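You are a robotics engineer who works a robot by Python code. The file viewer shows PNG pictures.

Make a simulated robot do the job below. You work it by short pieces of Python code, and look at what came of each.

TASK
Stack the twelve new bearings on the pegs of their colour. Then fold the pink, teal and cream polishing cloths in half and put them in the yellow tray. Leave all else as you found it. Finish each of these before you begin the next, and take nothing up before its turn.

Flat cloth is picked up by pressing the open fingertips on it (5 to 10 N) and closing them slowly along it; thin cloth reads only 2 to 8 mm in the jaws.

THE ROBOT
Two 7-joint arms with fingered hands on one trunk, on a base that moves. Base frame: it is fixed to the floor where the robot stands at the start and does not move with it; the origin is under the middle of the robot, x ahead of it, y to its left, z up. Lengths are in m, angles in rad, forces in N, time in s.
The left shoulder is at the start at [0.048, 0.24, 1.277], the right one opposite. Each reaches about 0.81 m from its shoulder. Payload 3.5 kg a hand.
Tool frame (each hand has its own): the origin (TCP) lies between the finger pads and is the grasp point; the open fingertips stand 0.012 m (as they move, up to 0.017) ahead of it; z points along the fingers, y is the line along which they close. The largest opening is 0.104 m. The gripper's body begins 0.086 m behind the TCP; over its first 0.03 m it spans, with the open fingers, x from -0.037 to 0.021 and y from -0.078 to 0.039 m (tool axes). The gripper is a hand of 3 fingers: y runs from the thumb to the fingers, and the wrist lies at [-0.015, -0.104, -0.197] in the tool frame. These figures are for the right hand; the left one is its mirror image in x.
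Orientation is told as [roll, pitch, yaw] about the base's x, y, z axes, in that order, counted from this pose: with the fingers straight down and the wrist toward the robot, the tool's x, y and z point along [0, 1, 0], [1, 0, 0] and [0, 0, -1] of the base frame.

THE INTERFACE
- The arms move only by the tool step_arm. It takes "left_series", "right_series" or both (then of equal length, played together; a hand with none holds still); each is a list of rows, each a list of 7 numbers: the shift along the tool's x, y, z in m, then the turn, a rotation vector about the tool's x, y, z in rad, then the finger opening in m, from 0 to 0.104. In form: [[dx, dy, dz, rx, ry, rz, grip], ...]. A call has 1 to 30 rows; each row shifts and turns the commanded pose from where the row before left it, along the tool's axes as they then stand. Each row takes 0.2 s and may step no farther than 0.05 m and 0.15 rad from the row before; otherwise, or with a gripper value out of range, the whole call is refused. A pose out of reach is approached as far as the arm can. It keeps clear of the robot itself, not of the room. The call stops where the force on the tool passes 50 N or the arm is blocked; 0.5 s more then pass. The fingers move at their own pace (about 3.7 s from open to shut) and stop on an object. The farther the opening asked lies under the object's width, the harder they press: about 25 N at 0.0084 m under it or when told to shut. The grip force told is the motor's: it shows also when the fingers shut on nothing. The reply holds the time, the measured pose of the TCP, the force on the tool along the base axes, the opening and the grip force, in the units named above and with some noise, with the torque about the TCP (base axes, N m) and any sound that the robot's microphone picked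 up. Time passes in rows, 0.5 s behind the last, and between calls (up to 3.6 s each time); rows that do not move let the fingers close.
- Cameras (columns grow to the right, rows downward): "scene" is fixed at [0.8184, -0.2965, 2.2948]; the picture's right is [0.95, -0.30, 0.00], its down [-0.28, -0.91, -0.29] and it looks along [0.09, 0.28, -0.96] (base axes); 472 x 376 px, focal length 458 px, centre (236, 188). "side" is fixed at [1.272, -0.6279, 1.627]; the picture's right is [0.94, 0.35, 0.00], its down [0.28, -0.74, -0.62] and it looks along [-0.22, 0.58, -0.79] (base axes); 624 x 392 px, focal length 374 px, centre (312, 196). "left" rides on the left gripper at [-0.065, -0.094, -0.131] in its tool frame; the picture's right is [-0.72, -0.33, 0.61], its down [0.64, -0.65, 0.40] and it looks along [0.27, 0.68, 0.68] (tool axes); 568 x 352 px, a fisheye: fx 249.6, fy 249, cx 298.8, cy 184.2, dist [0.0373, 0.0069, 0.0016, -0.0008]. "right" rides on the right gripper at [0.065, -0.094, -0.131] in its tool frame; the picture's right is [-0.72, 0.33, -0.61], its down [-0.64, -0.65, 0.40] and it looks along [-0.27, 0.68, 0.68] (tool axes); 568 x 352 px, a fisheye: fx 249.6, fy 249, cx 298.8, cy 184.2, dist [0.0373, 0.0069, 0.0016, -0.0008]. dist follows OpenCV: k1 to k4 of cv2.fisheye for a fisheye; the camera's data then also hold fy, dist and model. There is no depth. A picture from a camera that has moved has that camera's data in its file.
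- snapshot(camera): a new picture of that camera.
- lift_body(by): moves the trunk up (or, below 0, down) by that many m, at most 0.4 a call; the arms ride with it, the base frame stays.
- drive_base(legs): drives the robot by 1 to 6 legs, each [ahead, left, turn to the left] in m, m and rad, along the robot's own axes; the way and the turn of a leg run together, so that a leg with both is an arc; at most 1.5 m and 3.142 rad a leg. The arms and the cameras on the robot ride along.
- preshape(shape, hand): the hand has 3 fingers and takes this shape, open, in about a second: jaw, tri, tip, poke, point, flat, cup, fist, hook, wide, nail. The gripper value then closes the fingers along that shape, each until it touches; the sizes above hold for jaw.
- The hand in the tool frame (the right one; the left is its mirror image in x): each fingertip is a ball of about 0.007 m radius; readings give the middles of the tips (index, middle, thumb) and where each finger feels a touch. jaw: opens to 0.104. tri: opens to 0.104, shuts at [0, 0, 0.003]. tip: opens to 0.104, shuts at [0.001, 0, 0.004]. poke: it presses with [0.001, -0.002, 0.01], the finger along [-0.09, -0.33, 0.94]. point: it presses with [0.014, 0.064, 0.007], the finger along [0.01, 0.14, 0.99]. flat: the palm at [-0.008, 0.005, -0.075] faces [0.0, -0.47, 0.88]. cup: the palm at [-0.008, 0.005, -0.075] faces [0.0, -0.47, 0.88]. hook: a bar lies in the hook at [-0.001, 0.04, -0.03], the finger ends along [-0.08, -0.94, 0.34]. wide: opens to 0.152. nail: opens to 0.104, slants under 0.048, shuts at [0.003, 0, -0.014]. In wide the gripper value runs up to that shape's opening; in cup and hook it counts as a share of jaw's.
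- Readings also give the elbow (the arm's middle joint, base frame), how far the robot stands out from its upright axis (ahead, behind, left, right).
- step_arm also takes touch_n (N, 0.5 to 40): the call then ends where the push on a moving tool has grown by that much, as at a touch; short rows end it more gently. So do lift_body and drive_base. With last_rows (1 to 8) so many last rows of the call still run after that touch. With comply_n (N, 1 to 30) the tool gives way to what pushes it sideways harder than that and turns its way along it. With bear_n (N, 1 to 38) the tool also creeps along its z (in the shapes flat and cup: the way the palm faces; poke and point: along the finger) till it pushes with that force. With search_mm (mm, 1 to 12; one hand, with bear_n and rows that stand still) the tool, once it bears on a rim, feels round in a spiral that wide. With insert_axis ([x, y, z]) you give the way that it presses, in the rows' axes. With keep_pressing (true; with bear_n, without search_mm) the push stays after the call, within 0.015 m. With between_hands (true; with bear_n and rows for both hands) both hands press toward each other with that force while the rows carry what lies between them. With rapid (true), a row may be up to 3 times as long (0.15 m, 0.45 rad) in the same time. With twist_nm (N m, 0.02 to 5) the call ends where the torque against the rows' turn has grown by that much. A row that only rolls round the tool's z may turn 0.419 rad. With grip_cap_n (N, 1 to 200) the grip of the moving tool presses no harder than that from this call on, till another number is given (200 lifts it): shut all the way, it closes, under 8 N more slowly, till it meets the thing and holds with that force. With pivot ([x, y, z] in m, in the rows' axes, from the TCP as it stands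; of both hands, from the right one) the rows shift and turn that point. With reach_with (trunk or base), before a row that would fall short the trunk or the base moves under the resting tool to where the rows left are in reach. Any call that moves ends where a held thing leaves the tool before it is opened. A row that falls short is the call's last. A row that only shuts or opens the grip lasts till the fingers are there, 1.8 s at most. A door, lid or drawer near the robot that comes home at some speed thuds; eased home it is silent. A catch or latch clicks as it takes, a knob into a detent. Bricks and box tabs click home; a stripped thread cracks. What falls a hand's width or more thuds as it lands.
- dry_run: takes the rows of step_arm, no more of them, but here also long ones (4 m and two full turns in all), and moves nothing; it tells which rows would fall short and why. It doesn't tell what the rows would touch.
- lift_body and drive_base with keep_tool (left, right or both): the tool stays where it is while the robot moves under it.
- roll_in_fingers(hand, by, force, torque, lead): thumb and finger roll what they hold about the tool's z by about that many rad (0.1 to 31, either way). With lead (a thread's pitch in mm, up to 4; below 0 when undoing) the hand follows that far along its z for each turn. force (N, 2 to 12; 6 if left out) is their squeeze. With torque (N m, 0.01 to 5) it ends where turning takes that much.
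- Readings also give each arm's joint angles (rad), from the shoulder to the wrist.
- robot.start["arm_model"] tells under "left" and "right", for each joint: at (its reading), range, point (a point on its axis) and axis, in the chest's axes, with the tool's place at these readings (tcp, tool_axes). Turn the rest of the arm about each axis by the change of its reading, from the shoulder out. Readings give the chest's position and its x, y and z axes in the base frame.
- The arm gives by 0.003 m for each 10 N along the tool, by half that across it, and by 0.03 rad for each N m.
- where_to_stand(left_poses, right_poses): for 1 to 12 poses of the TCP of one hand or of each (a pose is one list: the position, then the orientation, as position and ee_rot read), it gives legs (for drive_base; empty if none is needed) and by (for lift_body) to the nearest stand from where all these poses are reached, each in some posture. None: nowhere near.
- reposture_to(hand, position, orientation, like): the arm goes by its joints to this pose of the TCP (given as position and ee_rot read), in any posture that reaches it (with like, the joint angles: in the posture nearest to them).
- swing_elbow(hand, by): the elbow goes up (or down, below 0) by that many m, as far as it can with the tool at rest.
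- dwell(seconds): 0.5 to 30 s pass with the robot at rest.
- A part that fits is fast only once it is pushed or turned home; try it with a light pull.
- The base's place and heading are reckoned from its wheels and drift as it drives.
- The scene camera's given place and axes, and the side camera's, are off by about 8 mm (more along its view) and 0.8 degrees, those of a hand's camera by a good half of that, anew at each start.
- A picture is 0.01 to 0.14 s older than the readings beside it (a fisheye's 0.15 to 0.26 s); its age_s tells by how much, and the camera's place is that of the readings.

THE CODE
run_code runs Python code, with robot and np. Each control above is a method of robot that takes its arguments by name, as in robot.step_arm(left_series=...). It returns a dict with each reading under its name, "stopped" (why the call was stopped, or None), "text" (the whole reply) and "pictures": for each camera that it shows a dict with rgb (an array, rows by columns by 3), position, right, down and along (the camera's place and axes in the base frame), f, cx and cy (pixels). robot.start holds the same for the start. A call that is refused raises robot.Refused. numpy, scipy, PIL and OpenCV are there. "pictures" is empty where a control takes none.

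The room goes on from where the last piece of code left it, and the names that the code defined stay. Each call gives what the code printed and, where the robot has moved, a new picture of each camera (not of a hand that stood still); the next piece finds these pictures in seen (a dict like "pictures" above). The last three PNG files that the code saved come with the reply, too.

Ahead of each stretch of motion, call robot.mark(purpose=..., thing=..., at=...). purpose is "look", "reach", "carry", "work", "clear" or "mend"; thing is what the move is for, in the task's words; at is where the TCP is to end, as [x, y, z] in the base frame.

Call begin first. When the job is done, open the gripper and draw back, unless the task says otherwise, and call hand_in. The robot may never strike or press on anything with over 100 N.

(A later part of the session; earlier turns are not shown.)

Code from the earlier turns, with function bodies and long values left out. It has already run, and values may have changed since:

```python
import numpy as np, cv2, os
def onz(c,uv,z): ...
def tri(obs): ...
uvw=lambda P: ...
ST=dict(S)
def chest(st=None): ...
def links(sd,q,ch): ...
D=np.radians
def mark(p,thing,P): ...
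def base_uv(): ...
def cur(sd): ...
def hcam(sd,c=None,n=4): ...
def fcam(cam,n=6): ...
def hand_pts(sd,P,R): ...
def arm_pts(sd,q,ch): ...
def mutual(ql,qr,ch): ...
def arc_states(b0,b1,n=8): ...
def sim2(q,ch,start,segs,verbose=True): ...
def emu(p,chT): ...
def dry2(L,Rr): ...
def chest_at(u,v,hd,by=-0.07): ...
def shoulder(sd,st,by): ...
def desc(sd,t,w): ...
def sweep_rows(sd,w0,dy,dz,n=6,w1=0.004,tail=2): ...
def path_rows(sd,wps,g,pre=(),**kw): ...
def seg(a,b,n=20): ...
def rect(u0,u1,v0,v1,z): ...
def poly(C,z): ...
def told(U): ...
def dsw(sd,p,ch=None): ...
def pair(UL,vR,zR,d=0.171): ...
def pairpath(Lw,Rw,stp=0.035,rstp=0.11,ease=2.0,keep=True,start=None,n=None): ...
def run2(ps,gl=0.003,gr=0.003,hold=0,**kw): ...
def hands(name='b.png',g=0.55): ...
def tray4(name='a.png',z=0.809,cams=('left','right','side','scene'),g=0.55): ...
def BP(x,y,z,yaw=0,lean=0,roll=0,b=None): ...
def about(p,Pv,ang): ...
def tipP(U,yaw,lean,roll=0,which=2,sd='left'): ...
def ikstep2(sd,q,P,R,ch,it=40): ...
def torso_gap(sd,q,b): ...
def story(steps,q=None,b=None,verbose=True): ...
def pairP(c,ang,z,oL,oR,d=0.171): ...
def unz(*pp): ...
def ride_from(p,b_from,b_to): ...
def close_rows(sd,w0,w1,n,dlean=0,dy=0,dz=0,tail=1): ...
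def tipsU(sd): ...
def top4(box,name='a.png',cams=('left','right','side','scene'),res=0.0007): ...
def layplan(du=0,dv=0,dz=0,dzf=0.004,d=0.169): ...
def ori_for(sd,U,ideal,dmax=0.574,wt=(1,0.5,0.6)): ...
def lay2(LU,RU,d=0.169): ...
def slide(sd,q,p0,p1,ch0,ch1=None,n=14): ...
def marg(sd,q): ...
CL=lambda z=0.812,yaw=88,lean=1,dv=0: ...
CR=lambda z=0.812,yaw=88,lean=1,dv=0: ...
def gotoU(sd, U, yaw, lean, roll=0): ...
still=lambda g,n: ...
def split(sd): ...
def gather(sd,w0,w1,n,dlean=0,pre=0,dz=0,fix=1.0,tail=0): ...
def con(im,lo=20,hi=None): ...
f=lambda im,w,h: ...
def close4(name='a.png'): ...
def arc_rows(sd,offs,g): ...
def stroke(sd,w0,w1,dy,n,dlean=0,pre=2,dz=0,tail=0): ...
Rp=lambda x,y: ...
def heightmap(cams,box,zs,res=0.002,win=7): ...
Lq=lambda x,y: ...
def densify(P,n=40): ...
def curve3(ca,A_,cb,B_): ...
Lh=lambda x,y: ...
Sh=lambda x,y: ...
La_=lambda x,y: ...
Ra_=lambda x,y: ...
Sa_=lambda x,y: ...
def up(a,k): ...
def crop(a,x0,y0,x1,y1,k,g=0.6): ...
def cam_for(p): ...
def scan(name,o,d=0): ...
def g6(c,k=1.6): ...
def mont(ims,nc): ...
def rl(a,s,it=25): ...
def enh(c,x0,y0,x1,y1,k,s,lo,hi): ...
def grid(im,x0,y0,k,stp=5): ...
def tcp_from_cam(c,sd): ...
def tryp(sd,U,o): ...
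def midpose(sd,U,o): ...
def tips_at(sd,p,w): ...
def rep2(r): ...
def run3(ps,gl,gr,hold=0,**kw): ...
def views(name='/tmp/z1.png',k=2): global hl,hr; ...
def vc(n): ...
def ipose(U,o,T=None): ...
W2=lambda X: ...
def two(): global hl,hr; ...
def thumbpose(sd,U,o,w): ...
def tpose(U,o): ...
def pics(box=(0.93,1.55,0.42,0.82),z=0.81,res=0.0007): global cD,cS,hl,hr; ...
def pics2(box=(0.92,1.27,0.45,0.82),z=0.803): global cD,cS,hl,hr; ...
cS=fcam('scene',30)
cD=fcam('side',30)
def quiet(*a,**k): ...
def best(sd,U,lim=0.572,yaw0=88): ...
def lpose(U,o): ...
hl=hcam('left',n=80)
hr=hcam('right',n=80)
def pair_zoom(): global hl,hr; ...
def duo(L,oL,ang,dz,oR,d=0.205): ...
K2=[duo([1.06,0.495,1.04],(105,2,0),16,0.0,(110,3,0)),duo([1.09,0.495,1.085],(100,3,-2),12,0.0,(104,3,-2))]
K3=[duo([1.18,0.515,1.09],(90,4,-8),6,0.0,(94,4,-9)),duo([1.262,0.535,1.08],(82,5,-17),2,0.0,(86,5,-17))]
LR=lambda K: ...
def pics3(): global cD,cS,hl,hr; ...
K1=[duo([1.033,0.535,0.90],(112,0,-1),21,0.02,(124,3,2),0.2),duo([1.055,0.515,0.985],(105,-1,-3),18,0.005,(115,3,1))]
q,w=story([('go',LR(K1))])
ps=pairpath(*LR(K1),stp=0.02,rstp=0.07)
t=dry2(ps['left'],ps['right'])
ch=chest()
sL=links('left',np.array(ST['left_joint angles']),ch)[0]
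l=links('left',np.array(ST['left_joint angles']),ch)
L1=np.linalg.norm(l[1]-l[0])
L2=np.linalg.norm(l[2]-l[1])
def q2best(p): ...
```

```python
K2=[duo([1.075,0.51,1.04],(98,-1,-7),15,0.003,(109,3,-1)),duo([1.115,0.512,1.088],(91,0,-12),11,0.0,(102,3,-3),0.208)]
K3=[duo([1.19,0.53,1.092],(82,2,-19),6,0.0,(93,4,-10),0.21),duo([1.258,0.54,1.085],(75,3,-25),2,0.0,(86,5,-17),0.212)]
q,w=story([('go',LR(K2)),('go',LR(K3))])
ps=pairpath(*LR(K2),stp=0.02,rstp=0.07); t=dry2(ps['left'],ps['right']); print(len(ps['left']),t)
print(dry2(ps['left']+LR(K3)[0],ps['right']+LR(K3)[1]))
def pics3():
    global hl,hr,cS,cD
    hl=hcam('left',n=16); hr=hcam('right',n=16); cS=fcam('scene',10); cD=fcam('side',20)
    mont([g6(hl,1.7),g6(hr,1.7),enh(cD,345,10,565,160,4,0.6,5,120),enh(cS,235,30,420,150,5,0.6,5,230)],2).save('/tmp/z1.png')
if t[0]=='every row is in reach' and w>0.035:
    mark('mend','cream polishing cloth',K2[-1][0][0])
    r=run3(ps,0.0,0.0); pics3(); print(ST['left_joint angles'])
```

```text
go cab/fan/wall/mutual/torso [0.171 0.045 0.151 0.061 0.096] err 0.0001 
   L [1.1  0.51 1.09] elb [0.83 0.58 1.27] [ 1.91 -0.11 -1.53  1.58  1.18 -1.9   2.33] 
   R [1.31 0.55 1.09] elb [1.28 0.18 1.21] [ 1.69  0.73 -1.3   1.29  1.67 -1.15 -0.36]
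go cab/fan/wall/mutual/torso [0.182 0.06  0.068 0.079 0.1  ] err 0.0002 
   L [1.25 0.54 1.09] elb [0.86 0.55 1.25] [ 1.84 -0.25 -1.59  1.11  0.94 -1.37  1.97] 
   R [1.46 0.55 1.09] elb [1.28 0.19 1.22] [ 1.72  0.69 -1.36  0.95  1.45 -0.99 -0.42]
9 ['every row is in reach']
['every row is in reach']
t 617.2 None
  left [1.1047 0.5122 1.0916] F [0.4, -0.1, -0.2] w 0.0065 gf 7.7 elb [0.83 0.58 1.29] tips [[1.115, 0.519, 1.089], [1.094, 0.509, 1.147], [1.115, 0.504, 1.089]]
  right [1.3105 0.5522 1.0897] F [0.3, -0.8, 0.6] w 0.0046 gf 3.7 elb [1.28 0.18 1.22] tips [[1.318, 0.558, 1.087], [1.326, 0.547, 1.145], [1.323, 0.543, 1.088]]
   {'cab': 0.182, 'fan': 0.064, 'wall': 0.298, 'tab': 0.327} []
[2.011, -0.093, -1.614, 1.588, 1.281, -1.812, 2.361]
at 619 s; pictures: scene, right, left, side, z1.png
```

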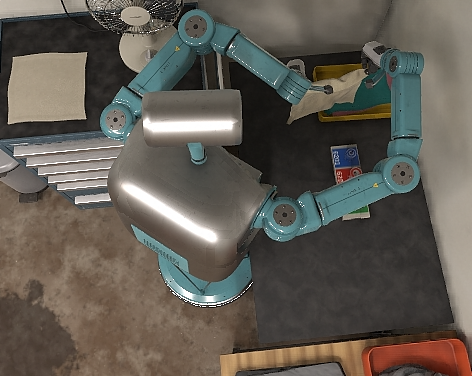

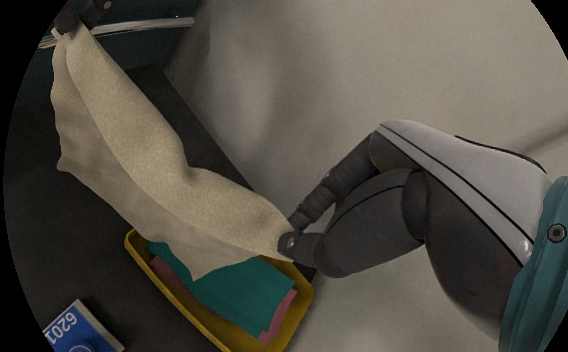

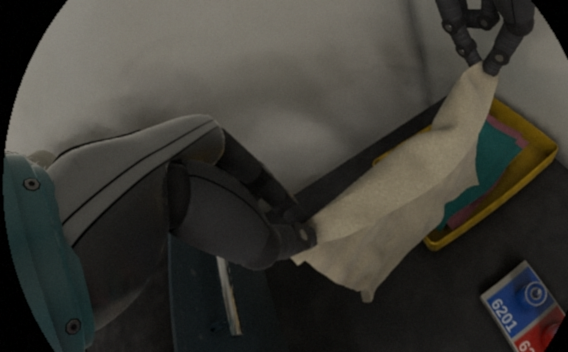

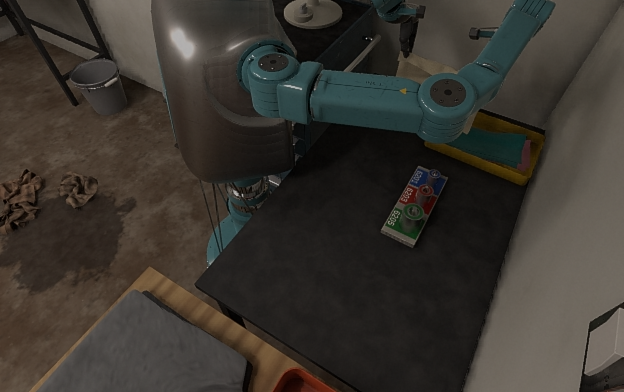

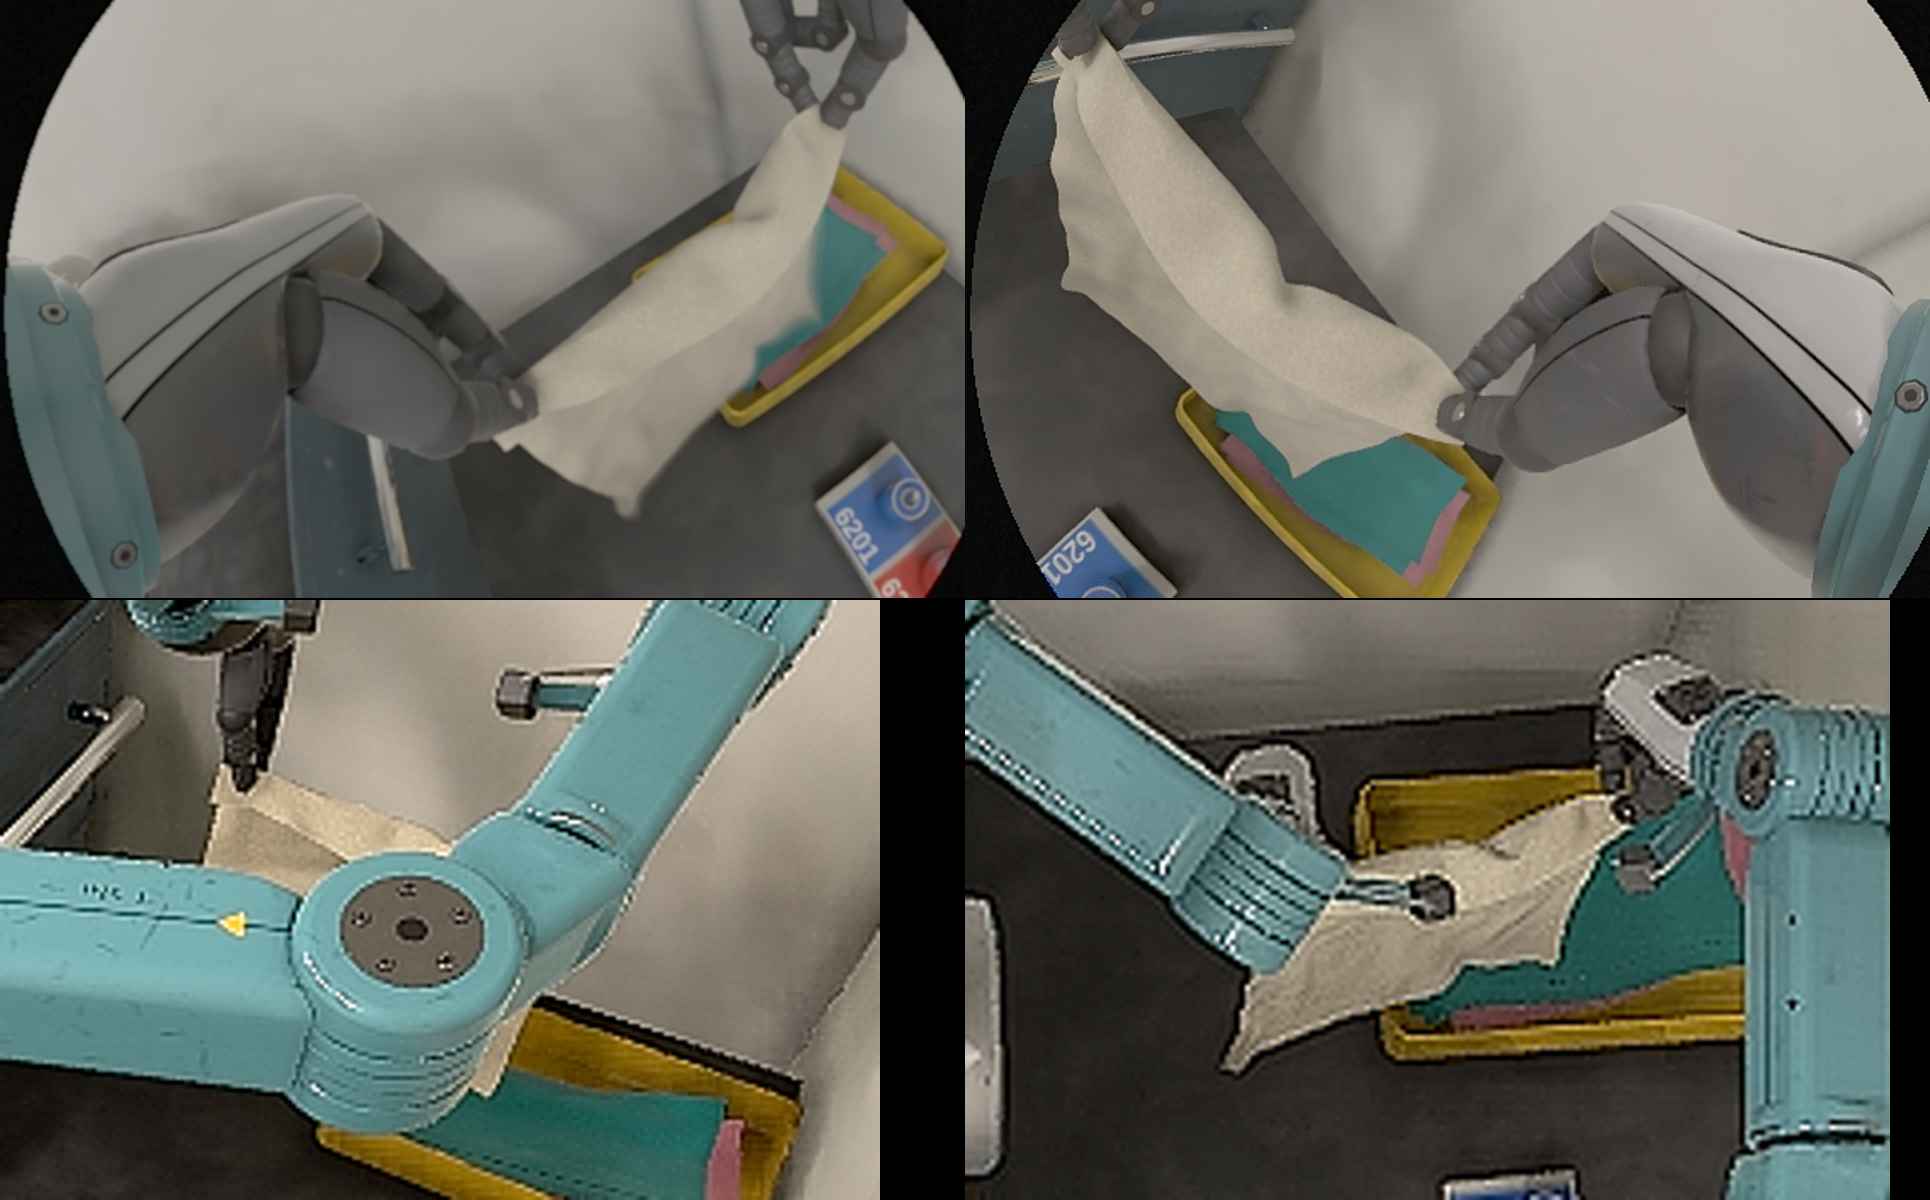

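```python
hl=hcam('left',n=40); hr=hcam('right',n=40)
grid(enh(hl,280,40,520,320,5,1.0,3,130),280,40,5,20).save('/tmp/z1.png')
grid(enh(hr,40,10,310,295,5,0.6,3,130),40,10,5,20).save('/tmp/z2.png')
```

```text
at 619 s; pictures: z1.png, z2.png
```

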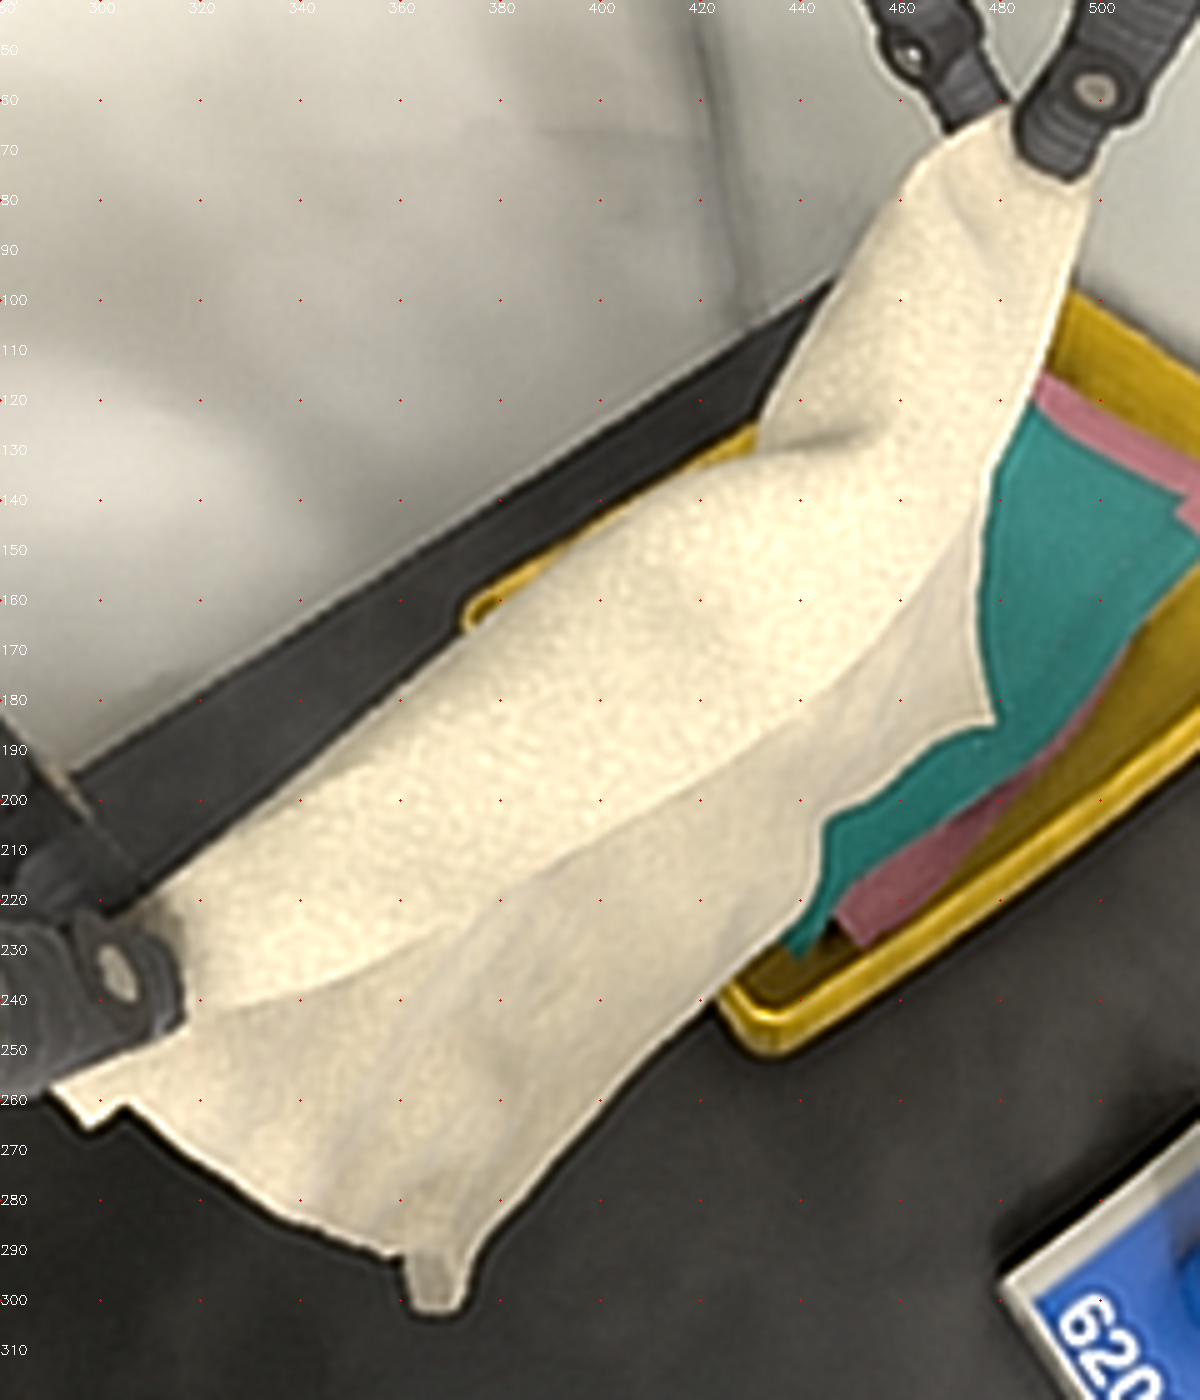

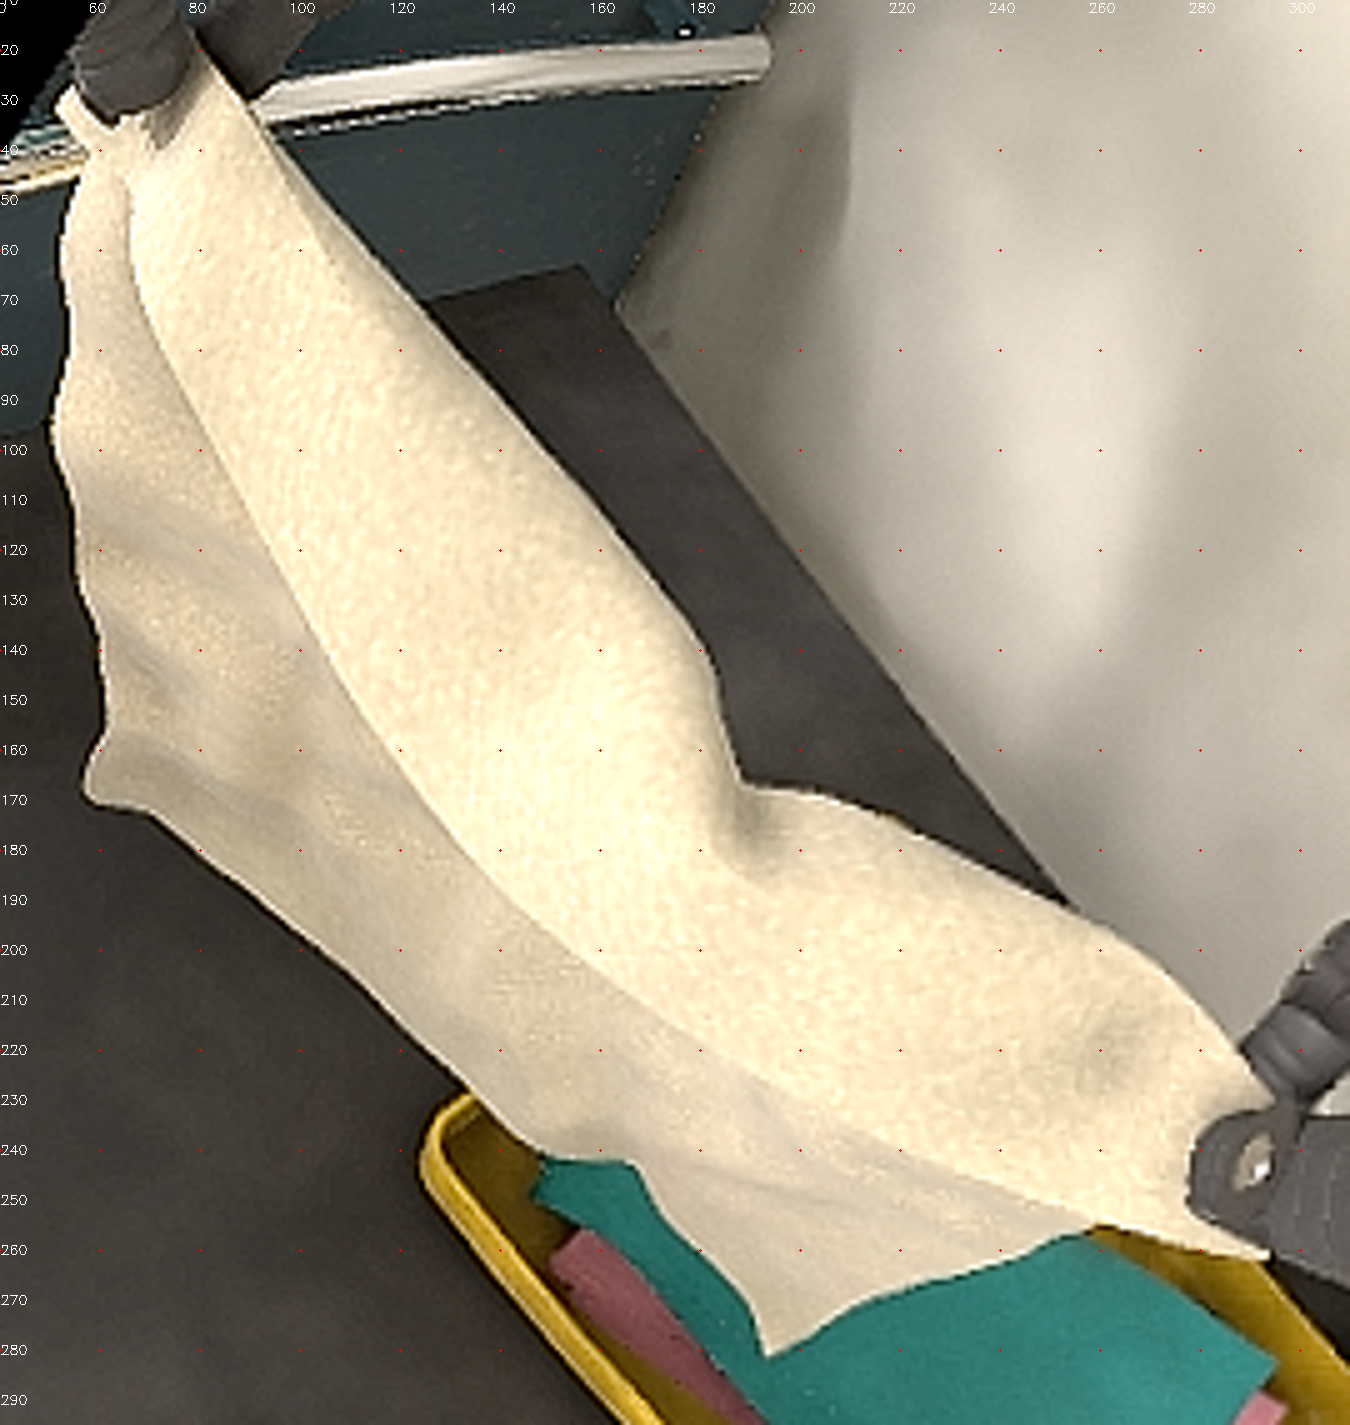

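```python
def T3(a,b):
    P,e=tri([(hl,np.array(a,float)),(hr,np.array(b,float))]); return uvw(P).round(4),np.round(e,4)
for k,a_,b_ in(('B',(367,302),(57.5,168.5)),('B2',(479,184.5),(193.5,281)),('kink lo',(441,221),(148,241)),('kink lo2',(445,204),(166,242)),('crest kink',(431,130),(188,166)),('T',(297.5,266),(51.5,31))):
    print(k,*T3(a_,b_))
print(tipsU('left'),tipsU('right'))
```

```text
B [1.1015 0.4941 0.8692] [0.002 0.002]
B2 [1.3277 0.5412 0.8896] [0.0005 0.0005]
kink lo [1.2513 0.5362 0.8741] [0.0011 0.0011]
kink lo2 [1.2677 0.5491 0.8889] [0.0005 0.0005]
crest kink [1.2399 0.5349 1.0695] [0.0023 0.0023]
T [1.0977 0.4982 1.0724] [0.0003 0.0003]
[[1.115, 0.519, 1.089], [1.094, 0.509, 1.147], [1.115, 0.504, 1.089]] [[1.318, 0.558, 1.087], [1.326, 0.547, 1.145], [1.323, 0.543, 1.088]]
at 619 s; pictures: none, as the robot has not moved
```

```python
b0=base_uv(); print(b0[:2],np.degrees(b0[2]))
def q2b(p,ch):
    s=links('left',np.array(ST['left_joint angles']),ch)[0]; w=p[0]+p[1]@np.array([0.015,-0.1044,-0.1973]); d=w-s; n=np.linalg.norm(d)
    return -9 if n>L1+L2 else np.arcsin(d@ch[1][:,1]/n)+np.arccos((L1*L1+n*n-L2*L2)/(2*L1*n))
KF=[('D',[1.264,0.555,1.075],[1.482,0.555,1.057]),('E',[1.264,0.555,1.036],[1.482,0.555,1.016]),('F',[1.264,0.61,0.995],[1.481,0.61,0.975]),('G',[1.262,0.672,0.925],[1.472,0.67,0.905]),('H',[1.262,0.635,0.885],[1.474,0.645,0.872]),('I',[1.262,0.578,0.838],[1.48,0.595,0.838])]
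for dh in(0,4,6):
    ch=chest_at(b0[0],b0[1],b0[2]+D(dh)); print('turn',dh)
    for nm,Lu,Ru in KF:
        print(' ',nm,'L',[(round(float(dsw('left',lpose(Lu,o),ch)),3),round(float(q2b(lpose(Lu,o),ch)),2)) for o in((75,3,-25),(72,0,-32),(62,3,-30))],'R',[round(float(dsw('right',tpose(Ru,o),ch)),3) for o in((85,5,-20),(82,8,-30),(80,8,-38),(72,14,-36),(62,22,-30))])
```

```text
[0.7581 0.1919] 52.19213478783888
turn 0
  D L [(0.53, -0.34), (0.513, -0.23), (0.509, -0.19)] R [0.545, 0.515, 0.501, 0.494, 0.486]
  E L [(0.529, -0.34), (0.512, -0.23), (0.508, -0.18)] R [0.544, 0.515, 0.503, 0.496, 0.49]
  F L [(0.541, -0.29), (0.528, -0.18), (0.526, -0.14)] R [0.582, 0.556, 0.547, 0.542, 0.537]
  G L [(0.568, -0.32), (0.558, -0.2), (0.558, -0.17)] R [0.627, 0.607, 0.601, 0.598, 0.595]
  H L [(0.565, -0.35), (0.555, -0.23), (0.554, -0.2)] R [0.618, 0.598, 0.592, 0.59, 0.587]
  I L [(0.566, -0.43), (0.554, -0.31), (0.552, -0.26)] R [0.598, 0.577, 0.571, 0.569, 0.567]
turn 4
  D L [(0.545, -0.46), (0.528, -0.34), (0.524, -0.3)] R [0.53, 0.499, 0.485, 0.478, 0.47]
  E L [(0.544, -0.46), (0.527, -0.34), (0.524, -0.29)] R [0.529, 0.5, 0.487, 0.48, 0.474]
  F L [(0.557, -0.42), (0.544, -0.31), (0.542, -0.27)] R [0.566, 0.54, 0.53, 0.525, 0.52]
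  G L [(0.584, -9.0), (0.574, -0.38), (0.575, -0.35)] R [0.612, 0.591, 0.585, 0.582, 0.579]
  H L [(0.581, -0.56), (0.57, -0.39), (0.57, -0.36)] R [0.603, 0.582, 0.576, 0.574, 0.572]
  I L [(0.581, -0.63), (0.569, -0.45), (0.567, -0.41)] R [0.583, 0.563, 0.557, 0.554, 0.553]
turn 6
  D L [(0.552, -0.52), (0.536, -0.4), (0.532, -0.35)] R [0.523, 0.492, 0.478, 0.47, 0.462]
  E L [(0.551, -0.52), (0.535, -0.4), (0.531, -0.35)] R [0.522, 0.492, 0.479, 0.473, 0.466]
  F L [(0.565, -0.5), (0.552, -0.37), (0.55, -0.33)] R [0.559, 0.532, 0.523, 0.518, 0.512]
  G L [(0.592, -9.0), (0.582, -0.54), (0.583, -0.53)] R [0.604, 0.583, 0.577, 0.574, 0.571]
  H L [(0.588, -9.0), (0.578, -0.5), (0.578, -0.46)] R [0.595, 0.574, 0.569, 0.566, 0.564]
  I L [(0.588, -9.0), (0.576, -0.54), (0.574, -0.49)] R [0.576, 0.555, 0.549, 0.547, 0.545]
at 619 s; pictures: none, as the robot has not moved
```

```python
KD=[(lpose([1.19,0.545,1.092],(82,2,-19)),tpose([1.402,0.553,1.085],(93,4,-10))),(lpose([1.264,0.575,1.08],(75,3,-25)),tpose([1.481,0.558,1.064],(86,5,-18)))]
KE=[(lpose([1.264,0.575,1.036],(75,3,-25)),tpose([1.481,0.557,1.008],(85,6,-21))),(lpose([1.264,0.625,0.99],(74,3,-26)),tpose([1.479,0.60,0.965],(82,8,-30)))]
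KG=[(lpose([1.263,0.68,0.93],(72,2,-30)),tpose([1.472,0.637,0.915],(76,12,-37)))]
KI=[(lpose([1.263,0.645,0.885],(72,1,-30)),tpose([1.474,0.616,0.872],(77,11,-37))),(lpose([1.263,0.59,0.84],(72,0,-31)),tpose([1.481,0.587,0.84],(79,9,-38)))]
q,w=story([('go',LR(K)) for K in(KD,KE,KG,KI)])
ps=pairpath(*LR(KD),stp=0.018,rstp=0.06,ease=3); t=dry2(ps['left'],ps['right']); print(len(ps['left']),t)
al=KE+KG+KI; print(dry2(ps['left']+LR(al)[0],ps['right']+LR(al)[1]),['%.3f'%dsw('right',k[1]) for k in al])
if t[0]=='every row is in reach' and w>0.035:
    mark('mend','cream polishing cloth',KD[-1][0][0])
    r=run3(ps,0.0,0.0,hold=2); print(ST['left_joint angles'])
```

```text
go cab/fan/wall/mutual/torso [0.183 0.062 0.058 0.079 0.102] err 0.0001 
   L [1.25 0.58 1.08] elb [0.86 0.55 1.25] [ 1.87 -0.23 -1.68  1.02  1.03 -1.25  1.92] 
   R [1.47 0.56 1.07] elb [1.27 0.21 1.21] [ 1.7   0.63 -1.38  0.84  1.47 -0.93 -0.49]
go cab/fan/wall/mutual/torso [0.157 0.073 0.059 0.07  0.102] err 0.0002 
   L [1.25 0.63 0.99] elb [0.85 0.57 1.2 ] [ 1.7  -0.18 -1.79  0.95  0.92 -1.04  1.93] 
   R [1.47 0.6  0.97] elb [1.26 0.23 1.17] [ 1.55  0.53 -1.54  0.89  1.   -0.62 -0.03]
go cab/fan/wall/mutual/torso [0.114 0.065 0.062 0.051 0.114] err 0.0002 
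   L [1.25 0.68 0.93] elb [0.84 0.58 1.16] [ 1.56 -0.14 -1.81  0.75  0.9  -0.76  1.81] 
   R [1.46 0.64 0.92] elb [1.21 0.28 1.13] [ 1.44  0.3  -1.58  0.62  0.53 -0.54  0.41]
go cab/fan/wall/mutual/torso [0.067 0.07  0.059 0.049 0.087] err 0.0001 
   L [1.25 0.59 0.84] elb [0.85 0.54 1.11] [ 1.39 -0.25 -1.9   0.78  0.66 -0.77  2.13] 
   R [1.47 0.59 0.84] elb [1.22 0.25 1.1 ] [ 1.31  0.4  -1.6   0.69  0.4  -0.44  0.5 ]
13 ['every row is in reach']
['every row is in reach'] ['0.540', '0.549', '0.570', '0.569', '0.565']
t 622.4 None
  left [1.2531 0.5752 1.0828] F [0.4, -0.3, -0.5] w 0.0065 gf 7.7 elb [0.86 0.56 1.24] tips [[1.267, 0.581, 1.081], [1.23, 0.578, 1.132], [1.262, 0.567, 1.08]]
  right [1.4716 0.5586 1.067 ] F [0.4, -1.0, 0.5] w 0.0046 gf 3.6 elb [1.27 0.21 1.21] tips [[1.481, 0.565, 1.064], [1.471, 0.551, 1.121], [1.482, 0.549, 1.065]]
   {'cab': 0.18, 'fan': 0.09, 'wall': 0.272, 'tab': 0.281} []
[1.838, -0.218, -1.616, 1.033, 0.962, -1.288, 1.902]
at 623 s; pictures: scene, right, left, side
```

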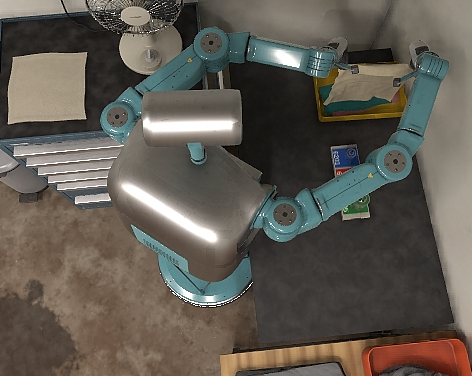

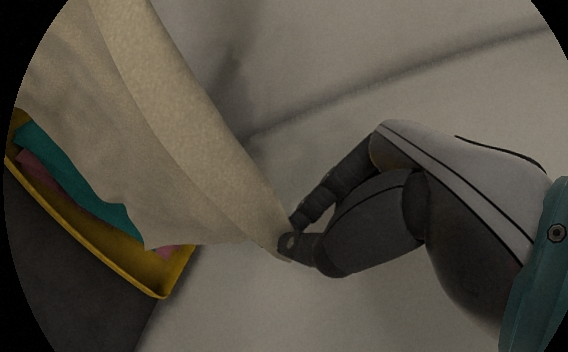

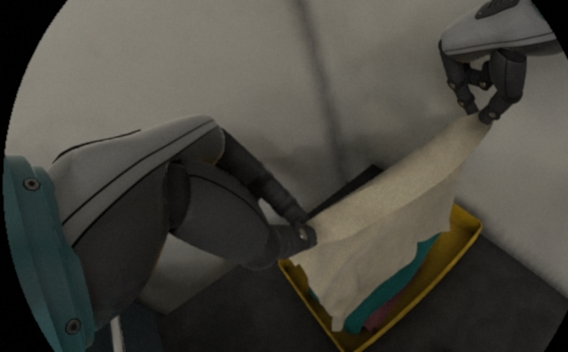

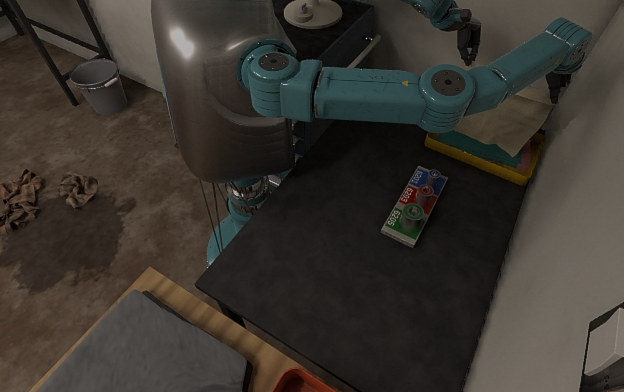

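```python
hl=hcam('left',n=40); hr=hcam('right',n=40); cS=fcam('scene',16); cD=fcam('side',30)
grid(enh(hl,270,90,510,344,5,1.0,3,130),270,90,5,20).save('/tmp/z1.png')
grid(enh(hr,8,50,310,310,5,0.6,3,130),8,50,5,20).save('/tmp/z2.png')
mont([grid(enh(cD,420,75,565,190,7,0.6,5,120),420,75,7,20),grid(enh(cS,305,45,425,130,8,0.6,5,230),305,45,8,20)],2).save('/tmp/z3.png')
```

```text
at 623 s; pictures: z1.png, z2.png
```

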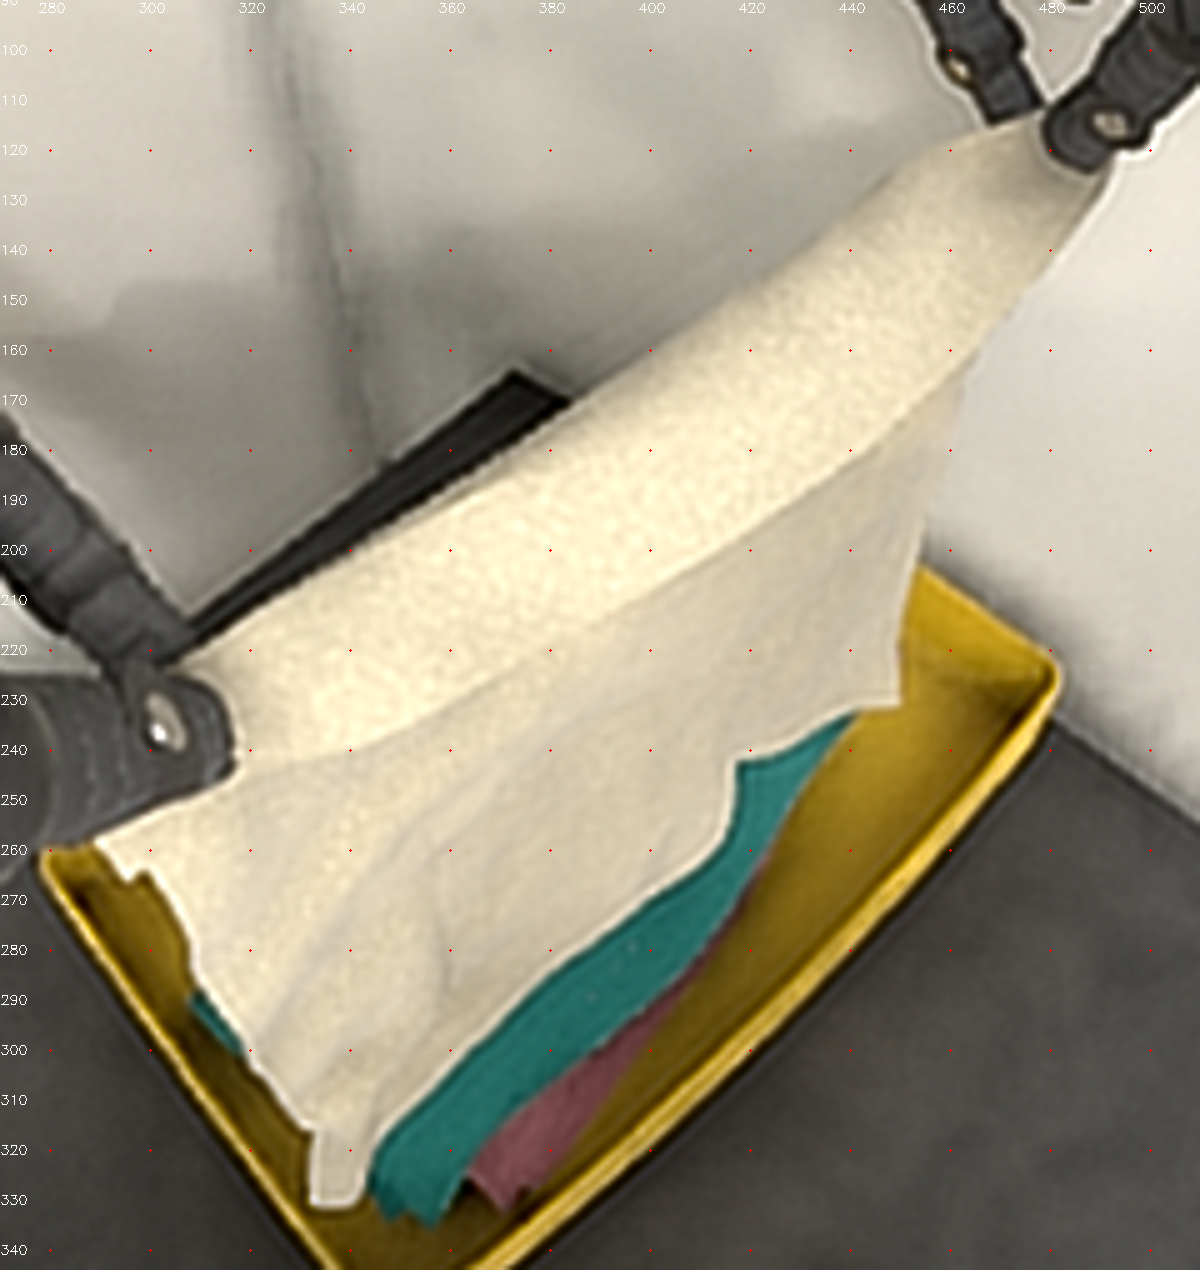

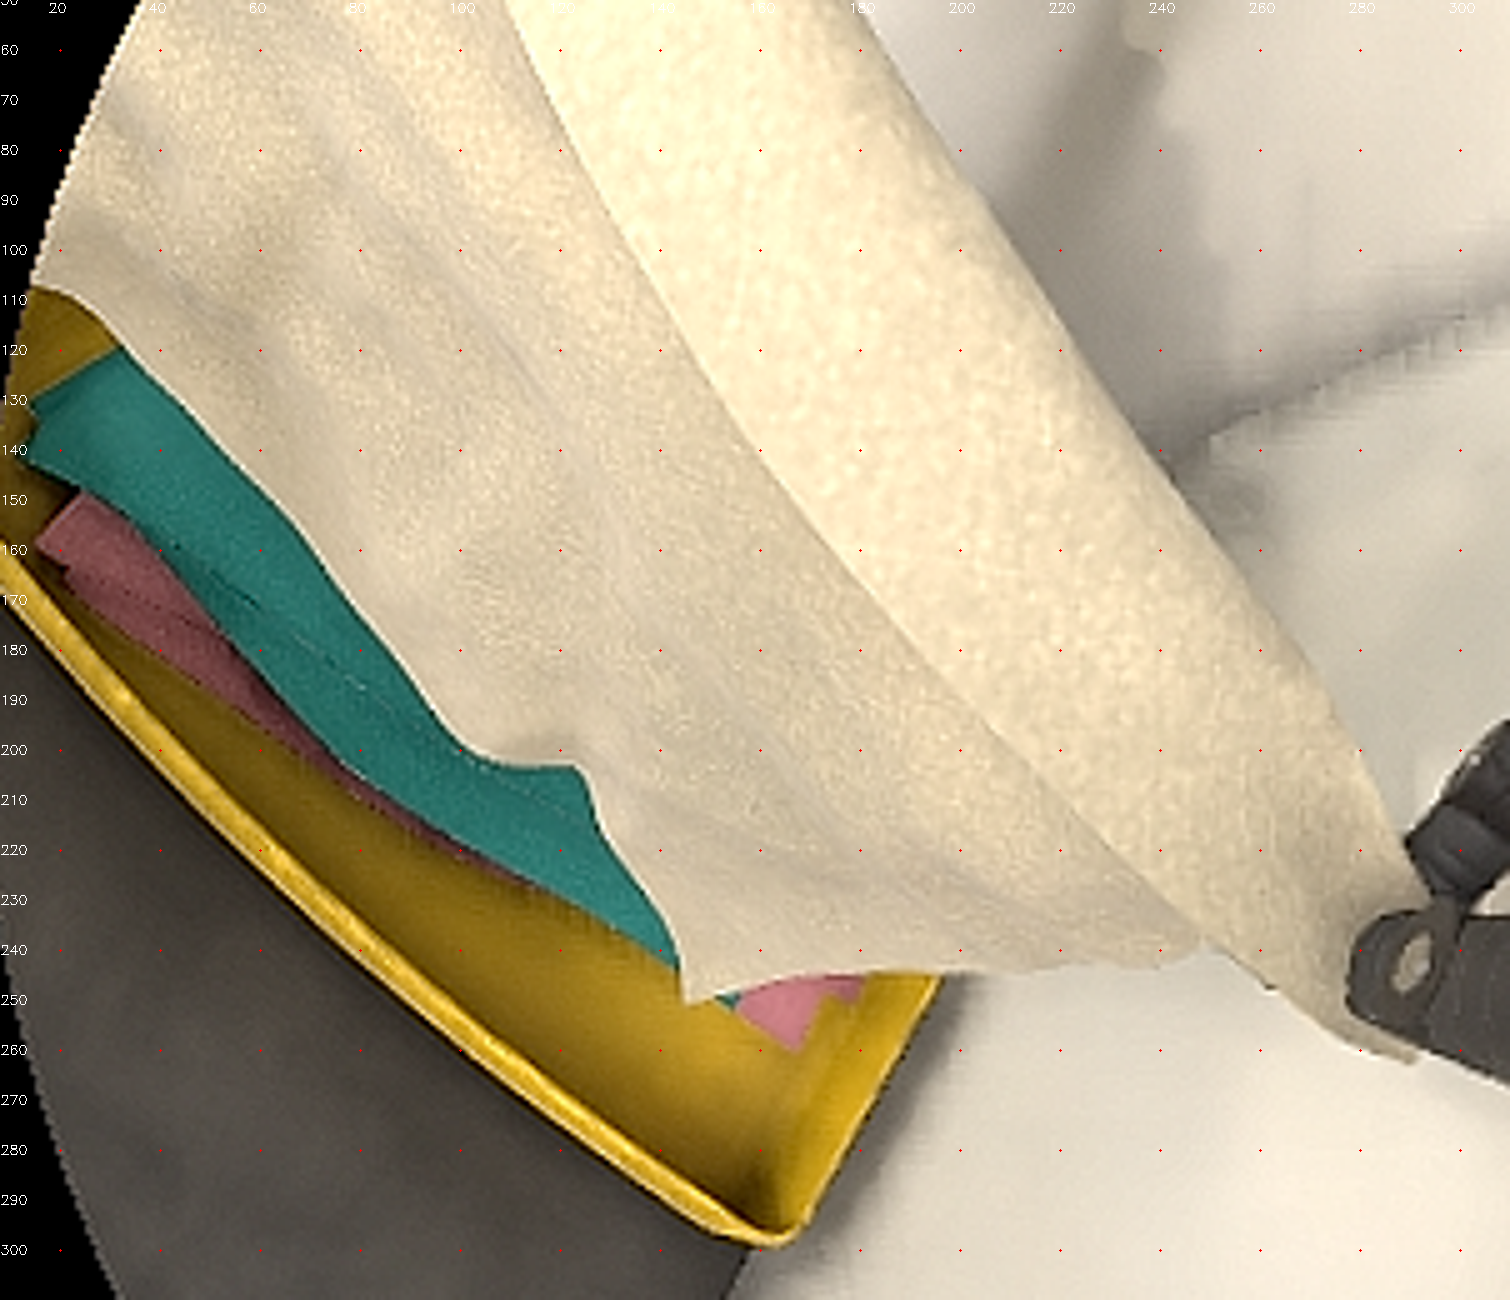

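```python
for k,a_,b_ in(('B2',(450,231.3),(145,250.5)),('kink1',(417,242.5),(123,203)),('kink2',(413,260),(102,201.5)),('B neck',(346,316),(28,113))):
    print(k,*T3(a_,b_))
print('B tip',[uvw(onz(hl,np.array([337.,332]),z)).round(3).tolist() for z in(0.855,0.86,0.865)])
mont([grid(enh(cD,420,75,565,190,6,0.6,5,120),420,75,6,20),grid(enh(cS,305,45,425,130,7,0.6,5,230),305,45,7,20)],2).save('/tmp/z3.png')
```

```text
B2 [1.4642 0.5461 0.8655] [0.001 0.001]
kink1 [1.4091 0.5706 0.8739] [0.0014 0.0014]
kink2 [1.3907 0.5604 0.8563] [0.0013 0.0013]
B neck [1.2611 0.5644 0.8646] [0.0012 0.0012]
B tip [[1.238, 0.558, 0.855], [1.238, 0.557, 0.86], [1.238, 0.556, 0.865]]
at 623 s; pictures: z3.png
```

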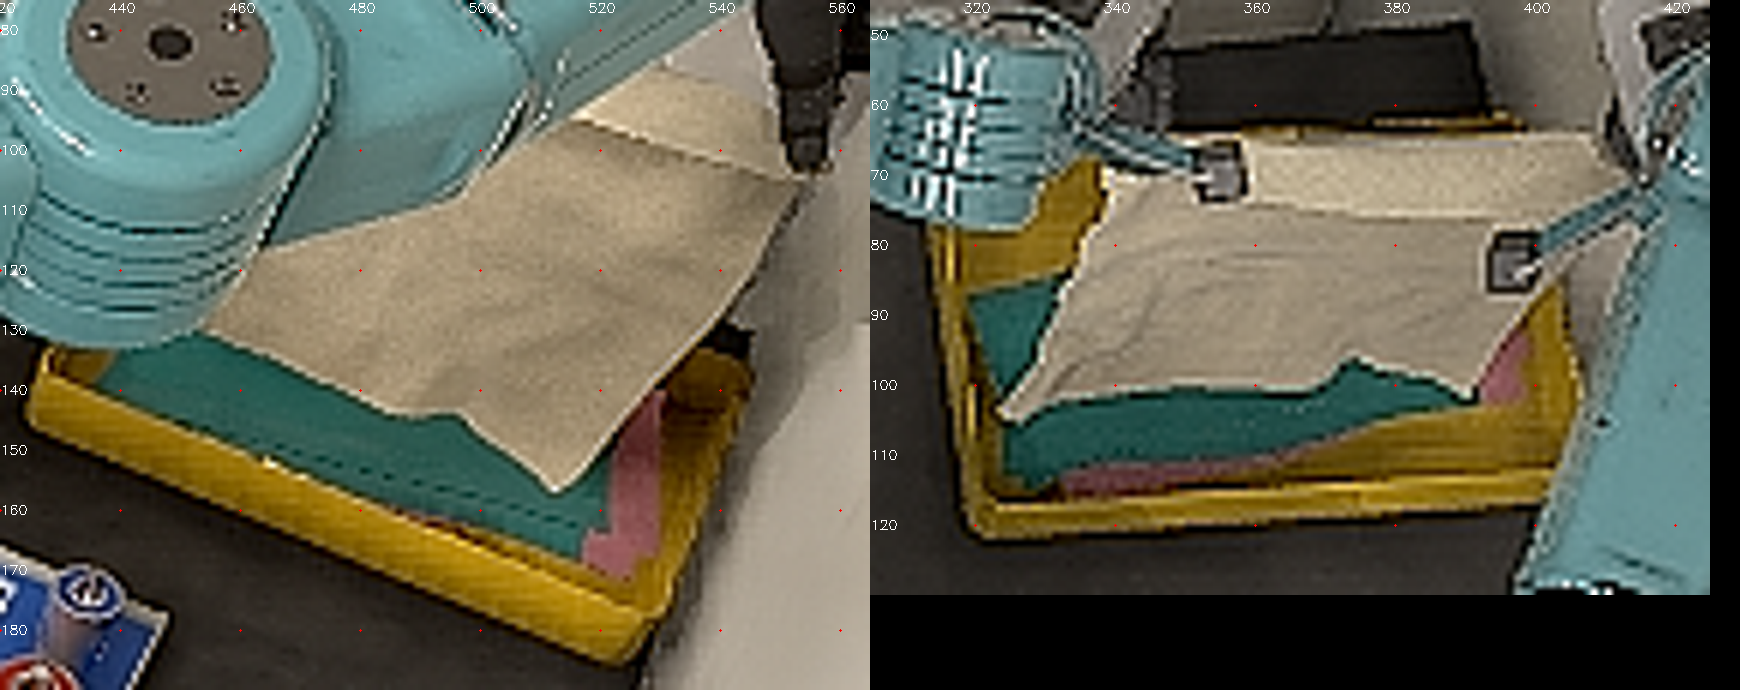

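```python
KE=[(lpose([1.269,0.573,1.05],(75,3,-25)),tpose([1.486,0.558,1.041],(86,5,-19))),(lpose([1.269,0.582,1.028],(75,3,-25)),tpose([1.486,0.561,1.010],(85,6,-22))),(lpose([1.268,0.625,0.99],(74,3,-27)),tpose([1.483,0.60,0.967],(82,8,-30)))]
q,w=story([('go',LR(KE))])
ps=pairpath(*LR(KE),stp=0.011,rstp=0.05,ease=2); t=dry2(ps['left'],ps['right']); print(len(ps['left']),t)
print([round(float(np.linalg.norm(a[0]+a[1][:,2]*0.003-b[0]-b[1][:,2]*0.003)),3) for a,b in zip(ps['left'],ps['right'])])
def pics4(z=0.815):
    global hl,hr,cS,cD
    hl=hcam('left',n=24); hr=hcam('right',n=24); cS=fcam('scene',12); cD=fcam('side',24)
    mont([g6(hl,1.7),g6(hr,1.7),enh(cD,420,75,565,190,6,0.6,5,120),enh(cS,305,35,425,130,7,0.6,5,230)],2).save('/tmp/z1.png')
if t[0]=='every row is in reach' and w>0.035:
    mark('mend','cream polishing cloth',KE[-1][0][0])
    r=run3(ps,0.0,0.0); pics4()
```

```text
go cab/fan/wall/mutual/torso [0.147 0.073 0.055 0.073 0.102] err 0.0002 
   L [1.26 0.63 0.99] elb [0.85 0.57 1.19] [ 1.66 -0.18 -1.72  0.94  0.85 -1.05  1.91] 
   R [1.47 0.6  0.97] elb [1.25 0.23 1.16] [ 1.53  0.53 -1.5   0.86  1.01 -0.62 -0.07]
13 ['every row is in reach']
[0.219, 0.219, 0.219, 0.219, 0.219, 0.22, 0.22, 0.22, 0.22, 0.219, 0.219, 0.219, 0.219]
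t 625.6 None
  left [1.2562 0.6261 0.9934] F [0.8, -0.2, -1.2] w 0.0065 gf 8.4 elb [0.85 0.57 1.18] tips [[1.271, 0.632, 0.992], [1.232, 0.63, 1.042], [1.265, 0.618, 0.99]]
  right [1.4731 0.6005 0.9692] F [0.9, -1.6, 0.9] w 0.0046 gf 3.5 elb [1.25 0.23 1.16] tips [[1.484, 0.606, 0.967], [1.461, 0.592, 1.02], [1.483, 0.591, 0.967]]
   {'cab': 0.132, 'fan': 0.072, 'wall': 0.259, 'tab': 0.201} []
at 626 s; pictures: scene, right, left, side, z1.png
```

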